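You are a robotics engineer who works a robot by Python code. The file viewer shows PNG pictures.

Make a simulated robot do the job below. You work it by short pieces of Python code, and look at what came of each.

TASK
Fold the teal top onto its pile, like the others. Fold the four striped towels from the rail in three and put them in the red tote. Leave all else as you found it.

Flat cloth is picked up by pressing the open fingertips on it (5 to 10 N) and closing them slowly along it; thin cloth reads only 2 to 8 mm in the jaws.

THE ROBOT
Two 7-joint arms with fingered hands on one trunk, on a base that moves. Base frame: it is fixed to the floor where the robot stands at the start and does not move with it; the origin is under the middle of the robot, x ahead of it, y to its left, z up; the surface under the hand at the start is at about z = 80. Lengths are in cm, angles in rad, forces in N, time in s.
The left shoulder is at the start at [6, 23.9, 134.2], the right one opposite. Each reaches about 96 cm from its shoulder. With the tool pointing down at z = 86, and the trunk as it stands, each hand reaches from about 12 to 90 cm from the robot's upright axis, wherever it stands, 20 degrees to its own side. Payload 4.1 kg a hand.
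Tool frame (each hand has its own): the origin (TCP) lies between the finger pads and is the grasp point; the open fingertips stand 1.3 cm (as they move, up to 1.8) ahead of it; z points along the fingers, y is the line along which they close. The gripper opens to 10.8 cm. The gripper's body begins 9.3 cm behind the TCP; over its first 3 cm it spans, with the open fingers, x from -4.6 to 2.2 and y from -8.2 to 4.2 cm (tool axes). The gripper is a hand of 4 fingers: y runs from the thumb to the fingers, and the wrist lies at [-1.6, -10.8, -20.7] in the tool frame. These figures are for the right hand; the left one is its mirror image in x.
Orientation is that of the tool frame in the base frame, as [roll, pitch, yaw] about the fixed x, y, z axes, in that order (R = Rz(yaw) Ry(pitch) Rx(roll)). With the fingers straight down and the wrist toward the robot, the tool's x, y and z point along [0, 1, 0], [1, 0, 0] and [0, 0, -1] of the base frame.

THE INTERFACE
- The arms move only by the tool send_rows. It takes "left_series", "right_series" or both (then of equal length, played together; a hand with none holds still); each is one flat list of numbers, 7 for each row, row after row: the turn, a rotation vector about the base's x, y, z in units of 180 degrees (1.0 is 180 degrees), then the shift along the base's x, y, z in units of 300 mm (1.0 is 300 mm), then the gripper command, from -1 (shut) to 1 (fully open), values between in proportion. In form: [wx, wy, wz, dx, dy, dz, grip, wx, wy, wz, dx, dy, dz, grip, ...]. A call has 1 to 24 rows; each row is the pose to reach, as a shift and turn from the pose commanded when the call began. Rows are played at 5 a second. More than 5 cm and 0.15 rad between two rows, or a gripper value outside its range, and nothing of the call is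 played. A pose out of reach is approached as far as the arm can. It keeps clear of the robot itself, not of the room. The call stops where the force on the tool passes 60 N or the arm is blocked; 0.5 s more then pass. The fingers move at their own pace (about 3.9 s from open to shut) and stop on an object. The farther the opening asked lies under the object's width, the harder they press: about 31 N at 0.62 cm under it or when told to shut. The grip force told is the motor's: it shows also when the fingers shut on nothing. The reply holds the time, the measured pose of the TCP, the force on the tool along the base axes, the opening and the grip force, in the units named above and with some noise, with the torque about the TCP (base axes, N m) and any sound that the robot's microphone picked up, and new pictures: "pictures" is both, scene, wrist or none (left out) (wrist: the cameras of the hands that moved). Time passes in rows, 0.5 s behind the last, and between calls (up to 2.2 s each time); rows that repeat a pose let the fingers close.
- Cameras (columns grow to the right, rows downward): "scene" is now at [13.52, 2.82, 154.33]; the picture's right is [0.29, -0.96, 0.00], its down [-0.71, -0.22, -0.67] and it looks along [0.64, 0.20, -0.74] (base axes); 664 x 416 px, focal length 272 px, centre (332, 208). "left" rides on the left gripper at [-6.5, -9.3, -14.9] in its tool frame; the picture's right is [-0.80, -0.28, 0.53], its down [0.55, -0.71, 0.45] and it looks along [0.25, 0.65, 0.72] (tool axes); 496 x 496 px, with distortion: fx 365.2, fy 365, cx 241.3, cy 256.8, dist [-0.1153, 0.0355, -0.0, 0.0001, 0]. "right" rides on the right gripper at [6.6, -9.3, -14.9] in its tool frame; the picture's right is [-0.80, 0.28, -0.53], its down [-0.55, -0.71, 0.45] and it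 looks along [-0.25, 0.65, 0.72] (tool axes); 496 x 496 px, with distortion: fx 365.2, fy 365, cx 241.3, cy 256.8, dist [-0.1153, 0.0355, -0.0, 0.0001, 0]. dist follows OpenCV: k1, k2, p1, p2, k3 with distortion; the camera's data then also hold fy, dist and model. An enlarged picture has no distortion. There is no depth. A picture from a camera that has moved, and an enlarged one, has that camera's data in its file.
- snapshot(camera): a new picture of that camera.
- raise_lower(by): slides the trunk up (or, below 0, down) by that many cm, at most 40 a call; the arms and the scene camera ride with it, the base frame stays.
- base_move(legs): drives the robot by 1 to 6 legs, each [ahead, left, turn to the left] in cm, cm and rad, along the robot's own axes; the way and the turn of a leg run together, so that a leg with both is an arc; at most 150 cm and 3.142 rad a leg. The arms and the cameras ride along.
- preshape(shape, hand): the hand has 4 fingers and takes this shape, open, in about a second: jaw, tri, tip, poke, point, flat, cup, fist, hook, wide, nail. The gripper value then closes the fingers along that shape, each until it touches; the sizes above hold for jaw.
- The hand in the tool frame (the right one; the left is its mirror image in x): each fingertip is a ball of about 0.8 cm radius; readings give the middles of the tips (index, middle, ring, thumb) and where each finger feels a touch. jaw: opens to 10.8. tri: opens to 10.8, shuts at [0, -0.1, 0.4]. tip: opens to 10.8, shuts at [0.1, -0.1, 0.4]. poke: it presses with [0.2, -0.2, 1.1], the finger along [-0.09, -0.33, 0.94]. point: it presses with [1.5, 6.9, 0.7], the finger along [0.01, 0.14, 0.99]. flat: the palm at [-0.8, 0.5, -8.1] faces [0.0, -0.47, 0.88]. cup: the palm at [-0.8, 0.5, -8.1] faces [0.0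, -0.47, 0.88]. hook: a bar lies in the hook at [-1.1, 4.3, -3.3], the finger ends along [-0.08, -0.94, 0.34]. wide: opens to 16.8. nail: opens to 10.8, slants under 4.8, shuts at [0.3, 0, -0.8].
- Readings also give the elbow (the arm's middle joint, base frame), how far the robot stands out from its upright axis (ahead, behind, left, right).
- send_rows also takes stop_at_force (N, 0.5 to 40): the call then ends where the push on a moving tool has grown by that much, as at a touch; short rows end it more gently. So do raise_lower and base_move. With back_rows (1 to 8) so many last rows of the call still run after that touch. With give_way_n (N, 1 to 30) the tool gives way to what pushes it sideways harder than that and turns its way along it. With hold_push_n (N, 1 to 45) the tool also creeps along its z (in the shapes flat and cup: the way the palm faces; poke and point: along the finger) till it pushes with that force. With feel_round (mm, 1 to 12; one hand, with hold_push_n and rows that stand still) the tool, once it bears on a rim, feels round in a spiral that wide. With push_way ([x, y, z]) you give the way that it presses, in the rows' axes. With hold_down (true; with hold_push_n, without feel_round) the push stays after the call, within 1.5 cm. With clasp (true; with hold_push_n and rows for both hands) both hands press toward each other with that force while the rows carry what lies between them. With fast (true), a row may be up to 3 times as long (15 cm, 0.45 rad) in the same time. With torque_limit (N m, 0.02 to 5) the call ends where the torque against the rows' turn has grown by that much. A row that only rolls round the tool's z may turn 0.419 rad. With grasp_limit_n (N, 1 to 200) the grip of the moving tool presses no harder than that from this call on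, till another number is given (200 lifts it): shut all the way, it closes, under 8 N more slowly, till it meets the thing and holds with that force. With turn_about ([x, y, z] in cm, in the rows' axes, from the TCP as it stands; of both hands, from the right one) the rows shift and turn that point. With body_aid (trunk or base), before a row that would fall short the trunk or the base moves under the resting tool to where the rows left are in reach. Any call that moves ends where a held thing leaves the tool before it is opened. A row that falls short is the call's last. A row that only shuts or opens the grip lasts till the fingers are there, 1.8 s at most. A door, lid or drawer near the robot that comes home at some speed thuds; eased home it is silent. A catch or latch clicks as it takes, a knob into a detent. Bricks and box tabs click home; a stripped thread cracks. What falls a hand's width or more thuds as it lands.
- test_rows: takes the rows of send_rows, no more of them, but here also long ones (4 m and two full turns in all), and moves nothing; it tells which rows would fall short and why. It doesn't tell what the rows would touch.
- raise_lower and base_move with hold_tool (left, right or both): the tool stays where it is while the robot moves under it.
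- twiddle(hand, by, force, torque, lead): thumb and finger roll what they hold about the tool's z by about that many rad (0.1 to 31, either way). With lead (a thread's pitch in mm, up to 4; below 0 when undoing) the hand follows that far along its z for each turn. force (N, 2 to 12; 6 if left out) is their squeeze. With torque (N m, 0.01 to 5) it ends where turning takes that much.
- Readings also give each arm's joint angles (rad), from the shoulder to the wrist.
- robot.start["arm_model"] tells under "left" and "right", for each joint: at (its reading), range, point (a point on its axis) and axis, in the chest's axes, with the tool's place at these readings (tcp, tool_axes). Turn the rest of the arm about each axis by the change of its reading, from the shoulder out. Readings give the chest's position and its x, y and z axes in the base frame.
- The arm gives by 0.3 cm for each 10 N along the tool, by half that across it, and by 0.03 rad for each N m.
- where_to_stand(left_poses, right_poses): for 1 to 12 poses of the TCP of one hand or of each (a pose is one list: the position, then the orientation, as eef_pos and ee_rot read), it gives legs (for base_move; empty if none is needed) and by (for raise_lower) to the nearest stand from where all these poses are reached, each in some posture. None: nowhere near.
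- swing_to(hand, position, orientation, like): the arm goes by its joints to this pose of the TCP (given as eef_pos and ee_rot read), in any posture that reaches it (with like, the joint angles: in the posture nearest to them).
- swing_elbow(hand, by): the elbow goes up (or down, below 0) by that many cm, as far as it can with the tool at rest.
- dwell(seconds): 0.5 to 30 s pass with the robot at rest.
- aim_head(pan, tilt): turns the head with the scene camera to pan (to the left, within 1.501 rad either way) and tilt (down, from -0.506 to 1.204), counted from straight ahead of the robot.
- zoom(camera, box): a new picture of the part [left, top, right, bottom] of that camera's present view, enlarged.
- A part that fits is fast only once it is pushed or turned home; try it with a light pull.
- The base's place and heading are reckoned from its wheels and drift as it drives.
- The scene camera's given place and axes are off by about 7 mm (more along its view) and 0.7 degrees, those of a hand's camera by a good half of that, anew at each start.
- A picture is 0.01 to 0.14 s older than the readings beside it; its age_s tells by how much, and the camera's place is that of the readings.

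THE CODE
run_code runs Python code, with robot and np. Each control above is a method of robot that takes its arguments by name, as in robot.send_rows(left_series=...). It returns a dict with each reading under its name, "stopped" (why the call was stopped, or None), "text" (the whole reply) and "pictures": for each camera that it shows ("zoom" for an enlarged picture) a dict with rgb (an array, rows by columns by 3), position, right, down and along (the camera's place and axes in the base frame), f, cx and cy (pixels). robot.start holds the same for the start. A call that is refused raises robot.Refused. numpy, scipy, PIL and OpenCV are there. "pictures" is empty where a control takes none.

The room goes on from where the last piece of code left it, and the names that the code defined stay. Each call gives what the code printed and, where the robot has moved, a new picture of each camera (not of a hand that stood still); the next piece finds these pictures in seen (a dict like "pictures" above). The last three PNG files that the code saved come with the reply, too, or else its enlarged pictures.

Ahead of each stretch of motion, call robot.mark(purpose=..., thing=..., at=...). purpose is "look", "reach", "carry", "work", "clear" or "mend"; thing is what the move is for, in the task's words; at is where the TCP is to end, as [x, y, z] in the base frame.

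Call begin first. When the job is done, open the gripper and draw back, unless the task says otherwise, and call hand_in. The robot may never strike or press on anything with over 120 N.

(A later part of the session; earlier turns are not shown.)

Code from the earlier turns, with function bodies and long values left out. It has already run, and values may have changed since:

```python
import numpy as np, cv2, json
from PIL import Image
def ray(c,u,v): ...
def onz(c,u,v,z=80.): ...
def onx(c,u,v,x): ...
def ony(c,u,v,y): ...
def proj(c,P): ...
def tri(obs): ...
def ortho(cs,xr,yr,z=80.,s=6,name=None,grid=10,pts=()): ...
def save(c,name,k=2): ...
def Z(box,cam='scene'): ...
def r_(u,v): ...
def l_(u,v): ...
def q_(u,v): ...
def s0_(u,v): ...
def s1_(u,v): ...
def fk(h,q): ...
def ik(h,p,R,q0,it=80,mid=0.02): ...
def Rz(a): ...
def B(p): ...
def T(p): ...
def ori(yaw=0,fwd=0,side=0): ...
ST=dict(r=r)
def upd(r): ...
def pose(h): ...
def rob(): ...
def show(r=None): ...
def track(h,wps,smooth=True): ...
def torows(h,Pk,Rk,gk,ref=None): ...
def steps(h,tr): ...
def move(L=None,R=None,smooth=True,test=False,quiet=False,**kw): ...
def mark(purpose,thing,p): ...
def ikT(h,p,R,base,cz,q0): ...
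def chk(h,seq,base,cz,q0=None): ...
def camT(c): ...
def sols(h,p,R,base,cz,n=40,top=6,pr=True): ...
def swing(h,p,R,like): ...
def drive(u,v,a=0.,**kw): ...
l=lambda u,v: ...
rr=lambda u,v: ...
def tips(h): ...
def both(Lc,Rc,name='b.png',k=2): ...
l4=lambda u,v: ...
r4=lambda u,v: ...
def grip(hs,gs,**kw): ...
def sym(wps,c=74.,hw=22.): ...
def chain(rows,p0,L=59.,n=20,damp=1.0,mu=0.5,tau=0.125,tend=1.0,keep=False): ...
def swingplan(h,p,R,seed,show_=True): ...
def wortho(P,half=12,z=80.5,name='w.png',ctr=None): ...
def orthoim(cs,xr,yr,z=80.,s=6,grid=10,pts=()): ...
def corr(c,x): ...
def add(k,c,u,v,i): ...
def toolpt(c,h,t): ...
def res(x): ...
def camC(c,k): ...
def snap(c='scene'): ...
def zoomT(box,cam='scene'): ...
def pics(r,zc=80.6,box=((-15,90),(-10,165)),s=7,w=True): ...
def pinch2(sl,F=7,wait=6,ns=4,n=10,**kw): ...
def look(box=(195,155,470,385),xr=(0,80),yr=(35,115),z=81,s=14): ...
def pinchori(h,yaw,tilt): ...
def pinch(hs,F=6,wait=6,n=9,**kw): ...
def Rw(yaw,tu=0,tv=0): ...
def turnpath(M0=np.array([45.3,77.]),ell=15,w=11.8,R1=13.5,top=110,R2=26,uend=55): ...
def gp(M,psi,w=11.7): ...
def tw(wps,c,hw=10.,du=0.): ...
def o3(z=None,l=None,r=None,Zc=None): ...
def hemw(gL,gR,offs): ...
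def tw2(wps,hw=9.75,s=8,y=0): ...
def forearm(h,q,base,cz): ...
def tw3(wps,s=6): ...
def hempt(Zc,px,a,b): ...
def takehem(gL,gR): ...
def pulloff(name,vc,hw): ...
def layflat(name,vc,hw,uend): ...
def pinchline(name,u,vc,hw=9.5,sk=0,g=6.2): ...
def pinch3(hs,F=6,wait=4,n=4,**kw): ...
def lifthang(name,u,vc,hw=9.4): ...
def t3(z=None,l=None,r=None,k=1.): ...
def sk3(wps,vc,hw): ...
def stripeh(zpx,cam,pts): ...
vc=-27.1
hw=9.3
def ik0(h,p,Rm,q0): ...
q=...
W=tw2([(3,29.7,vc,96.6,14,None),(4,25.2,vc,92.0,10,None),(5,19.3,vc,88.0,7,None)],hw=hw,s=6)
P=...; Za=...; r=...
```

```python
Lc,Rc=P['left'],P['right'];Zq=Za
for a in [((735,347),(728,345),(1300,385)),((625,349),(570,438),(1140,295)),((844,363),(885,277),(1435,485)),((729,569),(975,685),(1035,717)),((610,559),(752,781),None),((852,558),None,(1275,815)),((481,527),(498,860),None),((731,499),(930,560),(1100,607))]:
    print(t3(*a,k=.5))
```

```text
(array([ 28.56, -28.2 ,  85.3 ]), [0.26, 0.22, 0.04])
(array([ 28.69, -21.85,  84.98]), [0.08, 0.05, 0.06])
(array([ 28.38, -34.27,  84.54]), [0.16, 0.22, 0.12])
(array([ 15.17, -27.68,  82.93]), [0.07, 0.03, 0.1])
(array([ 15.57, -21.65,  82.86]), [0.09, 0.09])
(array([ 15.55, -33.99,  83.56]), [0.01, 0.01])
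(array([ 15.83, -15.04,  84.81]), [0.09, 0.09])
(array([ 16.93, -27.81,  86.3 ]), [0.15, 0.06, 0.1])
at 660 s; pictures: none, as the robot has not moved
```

```python
mark('clear','green striped towel',(12,vc,98))
W=tw2([(2,17.7,vc,87.2,7,0),(5,15.6,vc,86.9,7,2.6),(5,11.6,vc,87.2,6,3.2),(4,12,vc,98,12,4.2,0,11,7)],hw=hw,s=6)
r=move(**W,test=True)
if 'every row' in r['text']:
    r=move(**W,pictures='both');P=pics(r,box=None)
    Za=look((225,135,445,295),xr=(0,45),yr=(-52,-2),z=85.5,s=16)
```

```text
N 16 every row is in reach
left fingertips at the last pose, as now bent (base frame): [[38.4, -21.1, 97.8], [38.3, -18.7, 97.6], [37.7, -17.4, 97.7], [37.1, -20.2, 97.5]]
right fingertips at the last pose, as now bent (base frame): [[39.0, -41.0, 97.8], [38.9, -43.4, 97.6], [38.7, -44.8, 97.7], [37.8, -41.9, 97.6]]
rows 16 err {'left': 0.07, 'right': 0.04}
t 664.1 stopped: None | robot [-4.2754e+01 -2.5043e+01  2.2000e-02] chest z 122.12
  left [ 12.  -16.1  98.1] z [ 0.21 -0.12 -0.97] y [0.98 0.   0.21] F [1.2, 0.0, -1.7] w 4.0 gf 0.1 elb [ -8.  19. 104.] q [0.8, 0.71, -1.06, 2.4, 0.23, -1.7, 1.48]
  right [ 12.  -38.1  98. ] z [ 0.2   0.12 -0.97] y [0.98 0.   0.21] F [1.8, -0.7, -0.9] w 4.01 gf 0.1 elb [-18. -56.  88.] q [0.37, 0.27, -0.47, 2.41, 0.0, -1.83, 0.71]
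  > left joints allow a turn about the tool's z of: [4.887, -0.349]
  > right joints allow a turn about the tool's z of: [0.524, -4.887]
at 664 s; pictures: scene, right, left, b.png, a.png, o.png
```

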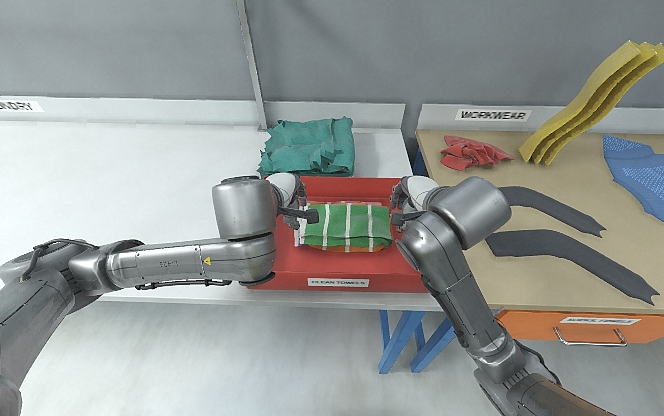

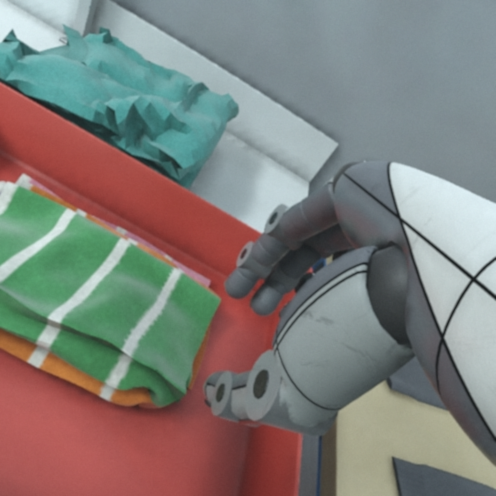

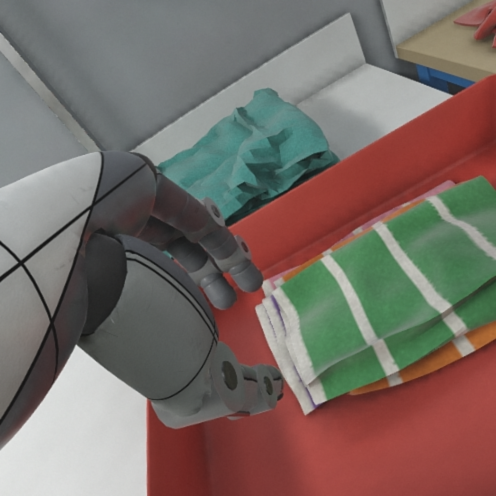

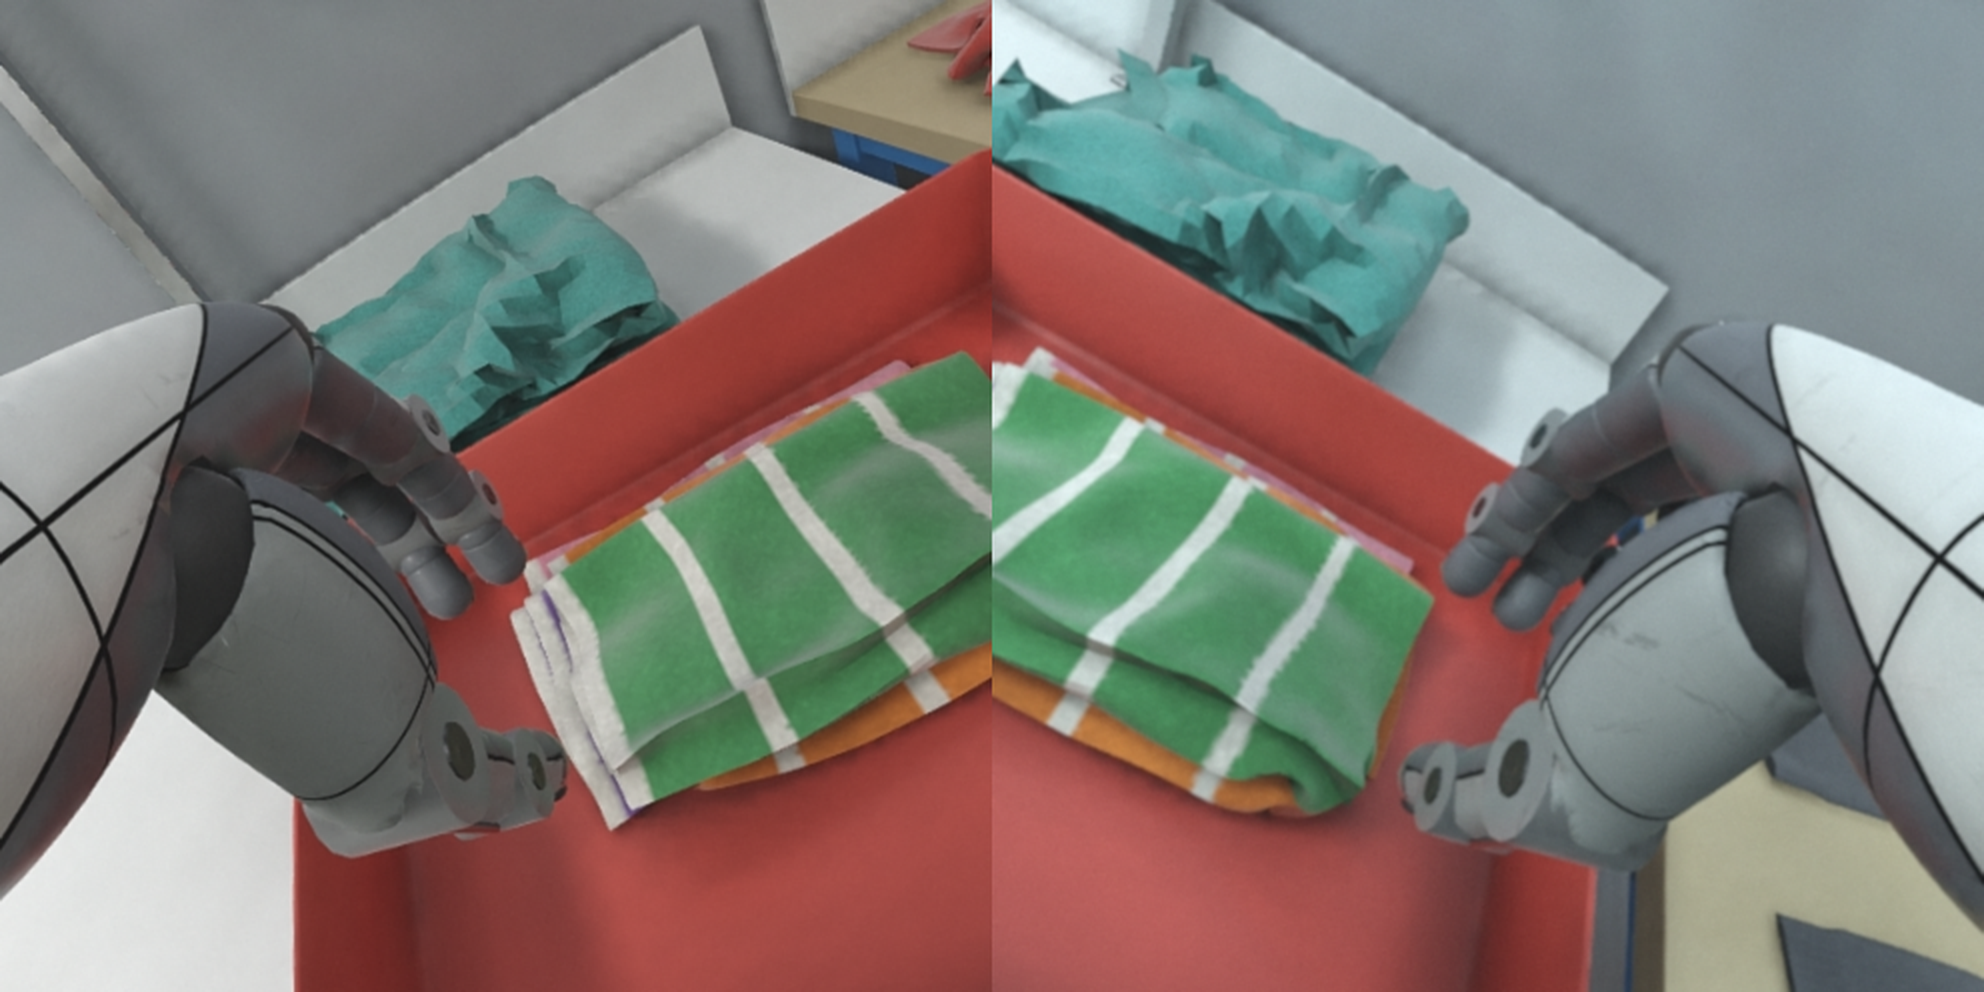

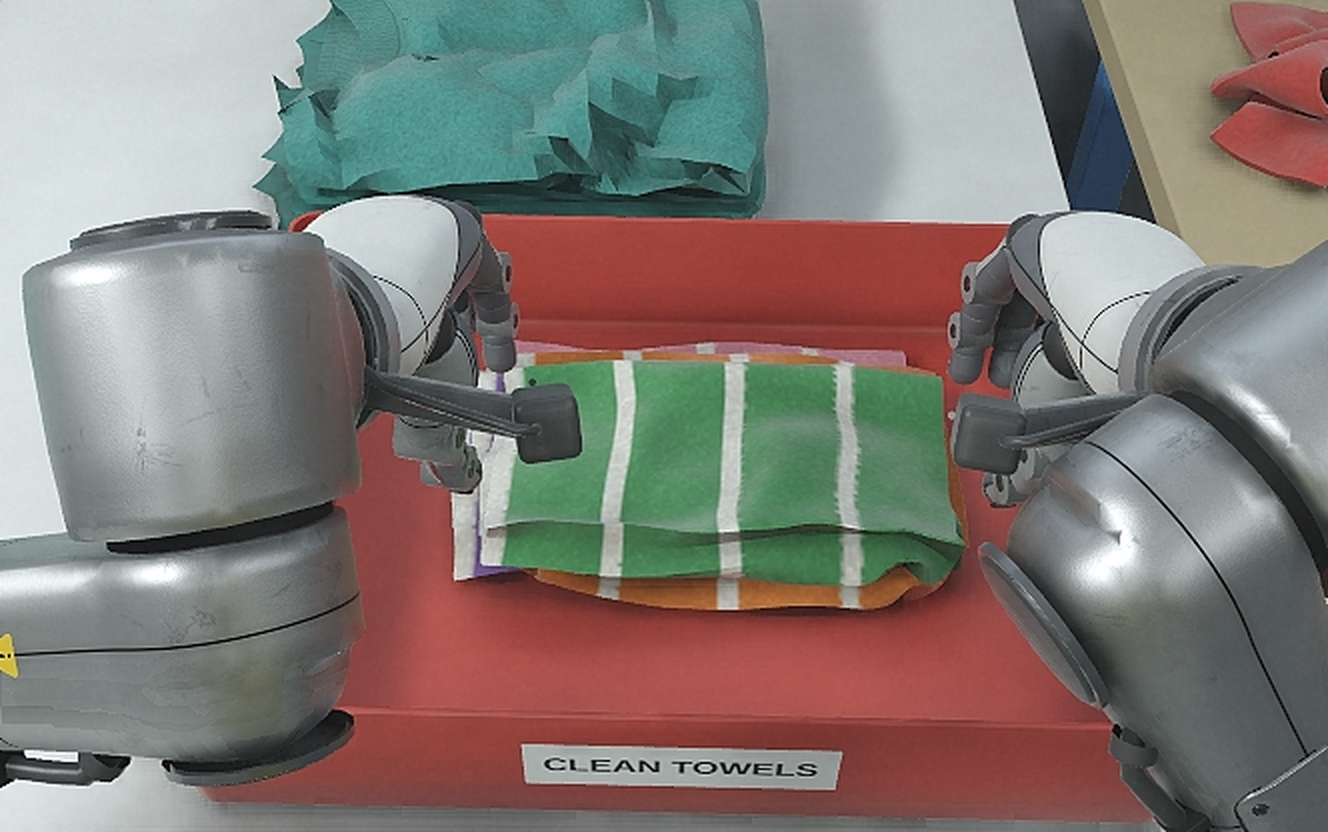

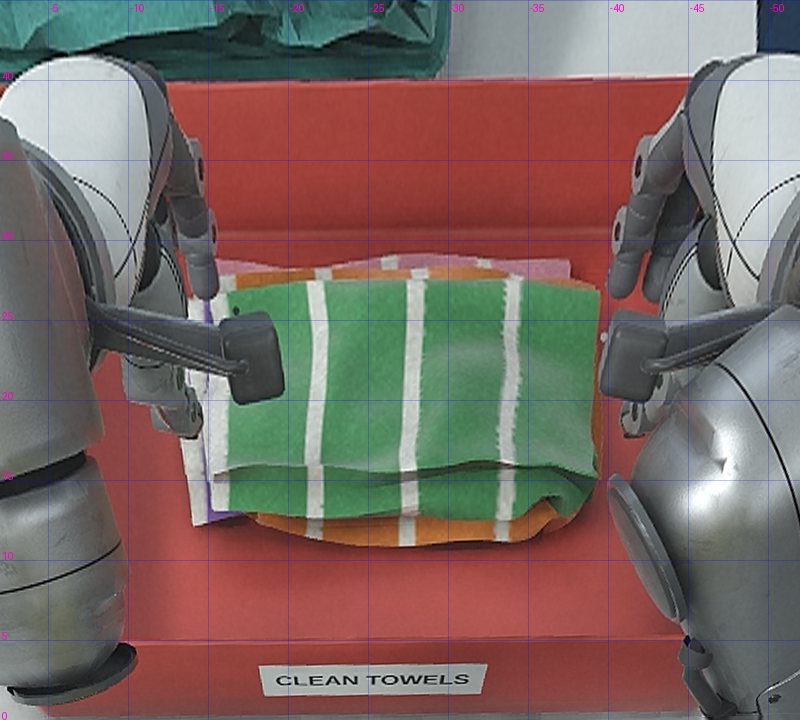

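```python
Lc,Rc=P['left'],P['right'];Zq=Za
for nm,a in [('far3',((736,363),(760,452),(1243,485))),('far2',((624,361),(652,514),(1131,422))),('far4',((846,364),(866,397),(1345,541))),('farR',((941,377),(964,351),(1433,598))),
   ('step2',((612,522),(752,683),None)),('step3',((729,533),(889,619),(1102,643))),('step4',((850,530),None,(1247,703))),
   ('near2',((610,577),(785,746),None)),('near3',((731,577),(922,668),(1078,692))),('near4',((851,584),None,(1215,772))),('nearL',((483,566),(636,808),None))]:
    print(nm,t3(*a,k=.5))
Zt=zoomT((245,105,370,190));save(Zt,'a.png')
A=zoomT((250,160,496,430),'left');Bq=zoomT((0,160,246,430),'right')
Image.fromarray(np.hstack([cv2.resize(Bq['rgb'],(900,900),interpolation=cv2.INTER_CUBIC)[:, :],cv2.resize(A['rgb'],(900,900),interpolation=cv2.INTER_CUBIC)])).save('b.png')
```

```text
far3 (array([ 28.21, -28.24,  84.45]), [0.17, 0.06, 0.17])
far2 (array([ 27.96, -21.82,  84.62]), [0.17, 0.05, 0.14])
far4 (array([ 28.28, -34.38,  84.37]), [0.28, 0.17, 0.13])
farR (array([ 28.22, -39.98,  83.78]), [0.13, 0.12, 0.02])
step2 (array([ 15.3 , -21.72,  86.32]), [0.0, 0.0])
step3 (array([ 16.15, -27.7 ,  84.51]), [0.06, 0.02, 0.04])
step4 (array([ 16.98, -33.91,  84.1 ]), [0.05, 0.05])
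near2 (array([ 13.68, -21.67,  83.9 ]), [0.01, 0.01])
near3 (array([ 14.55, -27.85,  82.98]), [0.04, 0.07, 0.07])
near4 (array([ 14.41, -34.03,  82.79]), [0.08, 0.08])
nearL (array([ 14.07, -15.28,  83.94]), [0.07, 0.07])
at 664 s; pictures: a.png, b.png
```

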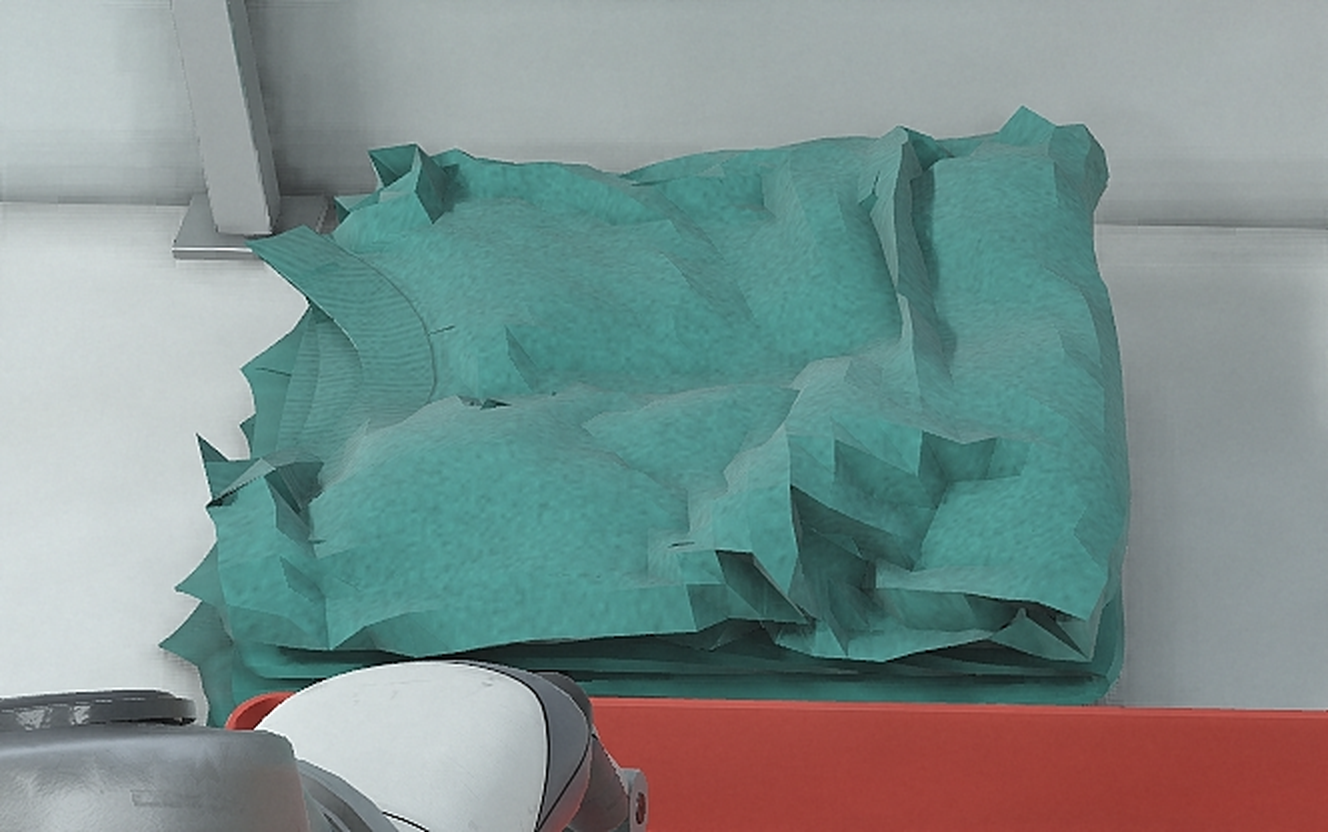

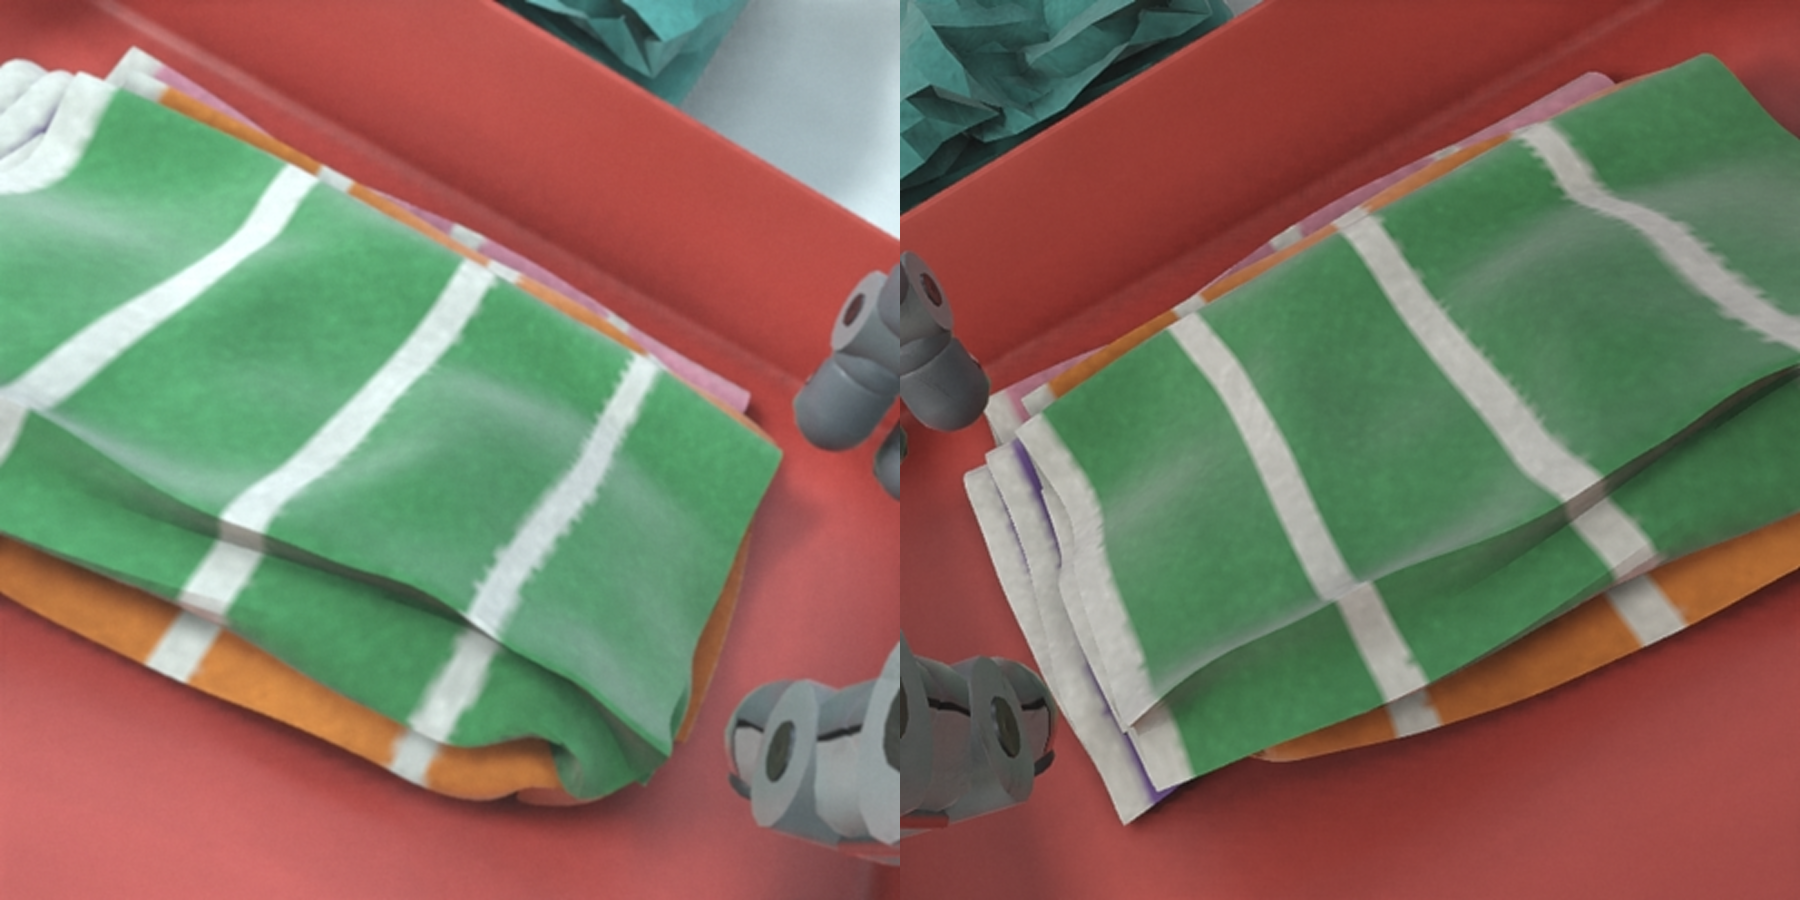

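```python
mark('clear','red tote',(-8,vc,104))
W=tw2([(9,13,vc,104,20,10.8,0,19,7)],hw=hw,s=6)
r=move(**W,test=True)
if 'every row' in r['text']:
    r=move(**W)
    r=drive(-63,rob()[1],0.)
    save(zoomT((255,85,415,265)),'a.png')
    save(zoomT((0,0,330,260)),'b.png')
```

```text
N 9 every row is in reach
left fingertips at the last pose, as now bent (base frame): [[41.4, -12.8, 104.7], [41.4, -11.0, 104.5], [41.4, -9.1, 104.7], [36.0, -11.9, 102.7]]
right fingertips at the last pose, as now bent (base frame): [[42.6, -49.0, 104.7], [42.7, -50.8, 104.5], [42.8, -52.5, 104.8], [37.3, -50.2, 102.8]]
rows 9 err {'left': 0.03, 'right': 0.04}
t 666.4 stopped: None | robot [-4.2754e+01 -2.5043e+01  2.2000e-02] chest z 122.2
  left [ 13.   -8.1 104. ] z [ 0.34 -0.12 -0.93] y [ 0.94 -0.    0.34] F [0.1, 0.3, -1.3] w 8.89 gf 0.0 elb [-13.  27. 108.] q [0.73, 0.96, -0.91, 2.51, 0.24, -1.56, 1.42]
  right [ 13.  -46.1 104. ] z [ 0.34  0.12 -0.93] y [0.94 0.   0.34] F [1.5, 0.5, -0.4] w 8.99 gf 0.0 elb [-18. -61.  90.] q [0.37, 0.39, -0.23, 2.51, 0.16, -1.78, 0.62]
  > left joints allow a turn about the tool's z of: [4.887, -0.524]
  > right joints allow a turn about the tool's z of: [0.873, -4.712]
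t 668.1 stopped: None | robot [-6.2444e+01 -2.4723e+01  2.0000e-03] chest z 122.2
  left [ -6.   -9.  103.8] z [ 0.34 -0.13 -0.93] y [ 0.94 -0.02  0.34] F [1.7, 0.1, -0.5] w 10.3 gf 0.1 elb [-32.  26. 108.] q [0.73, 0.96, -0.91, 2.51, 0.24, -1.55, 1.42]
  right [ -6.7 -47.  103.8] z [ 0.34  0.12 -0.93] y [ 0.94 -0.01  0.34] F [-0.2, -0.4, -0.8] w 10.4 gf 0.1 elb [-38. -61.  90.] q [0.37, 0.39, -0.23, 2.51, 0.16, -1.77, 0.62]
at 668 s; pictures: scene, right, left, a.png, b.png
```

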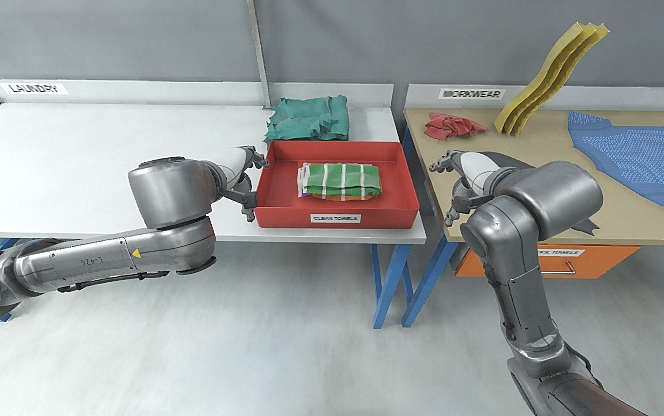

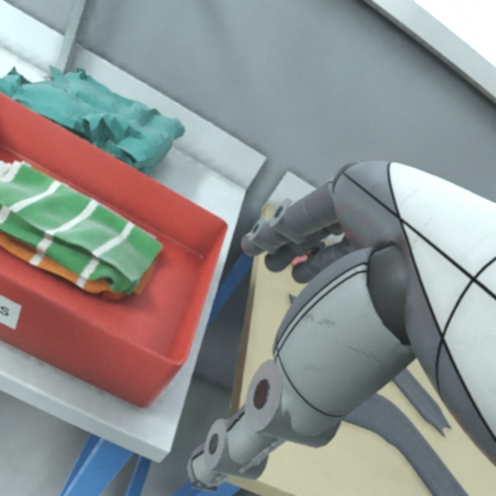

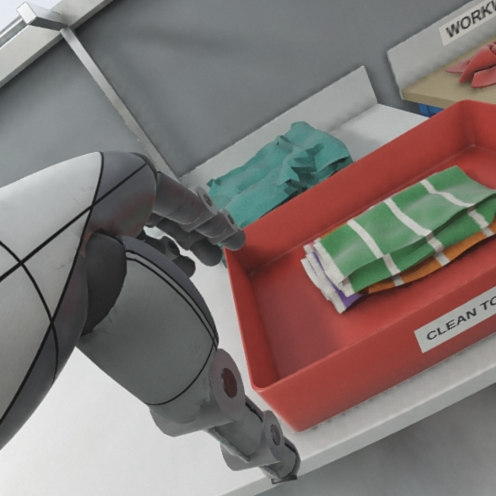

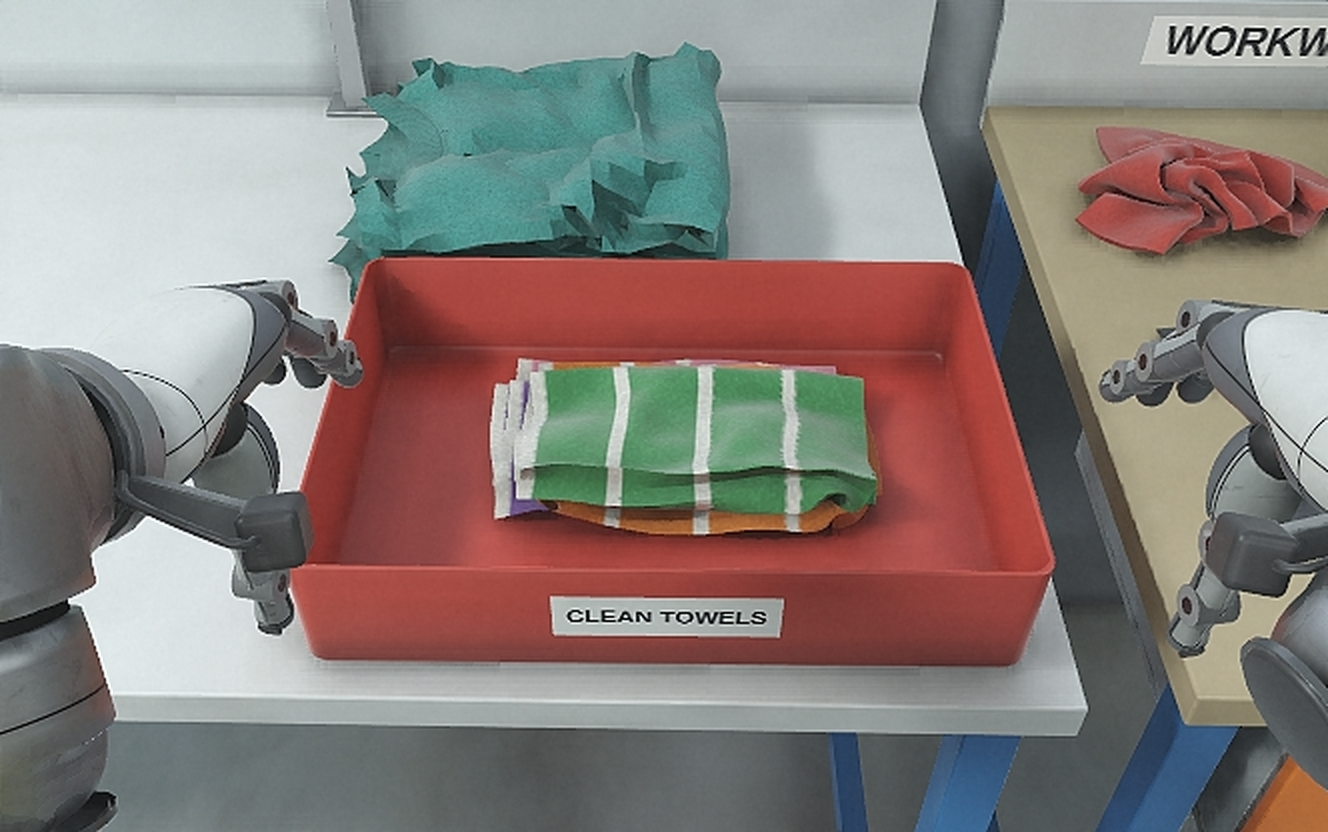

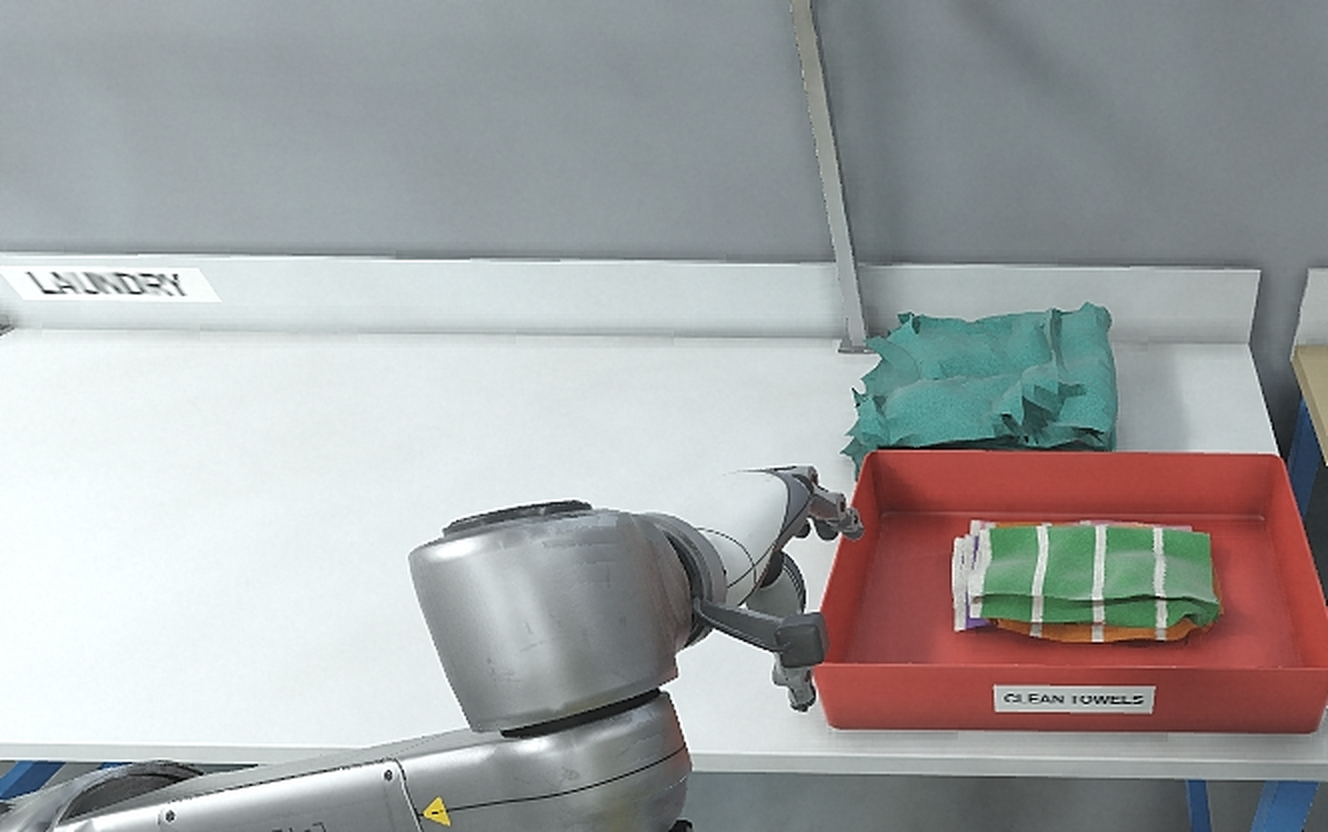

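Request:
hand_in()

```text
Handed in.
```

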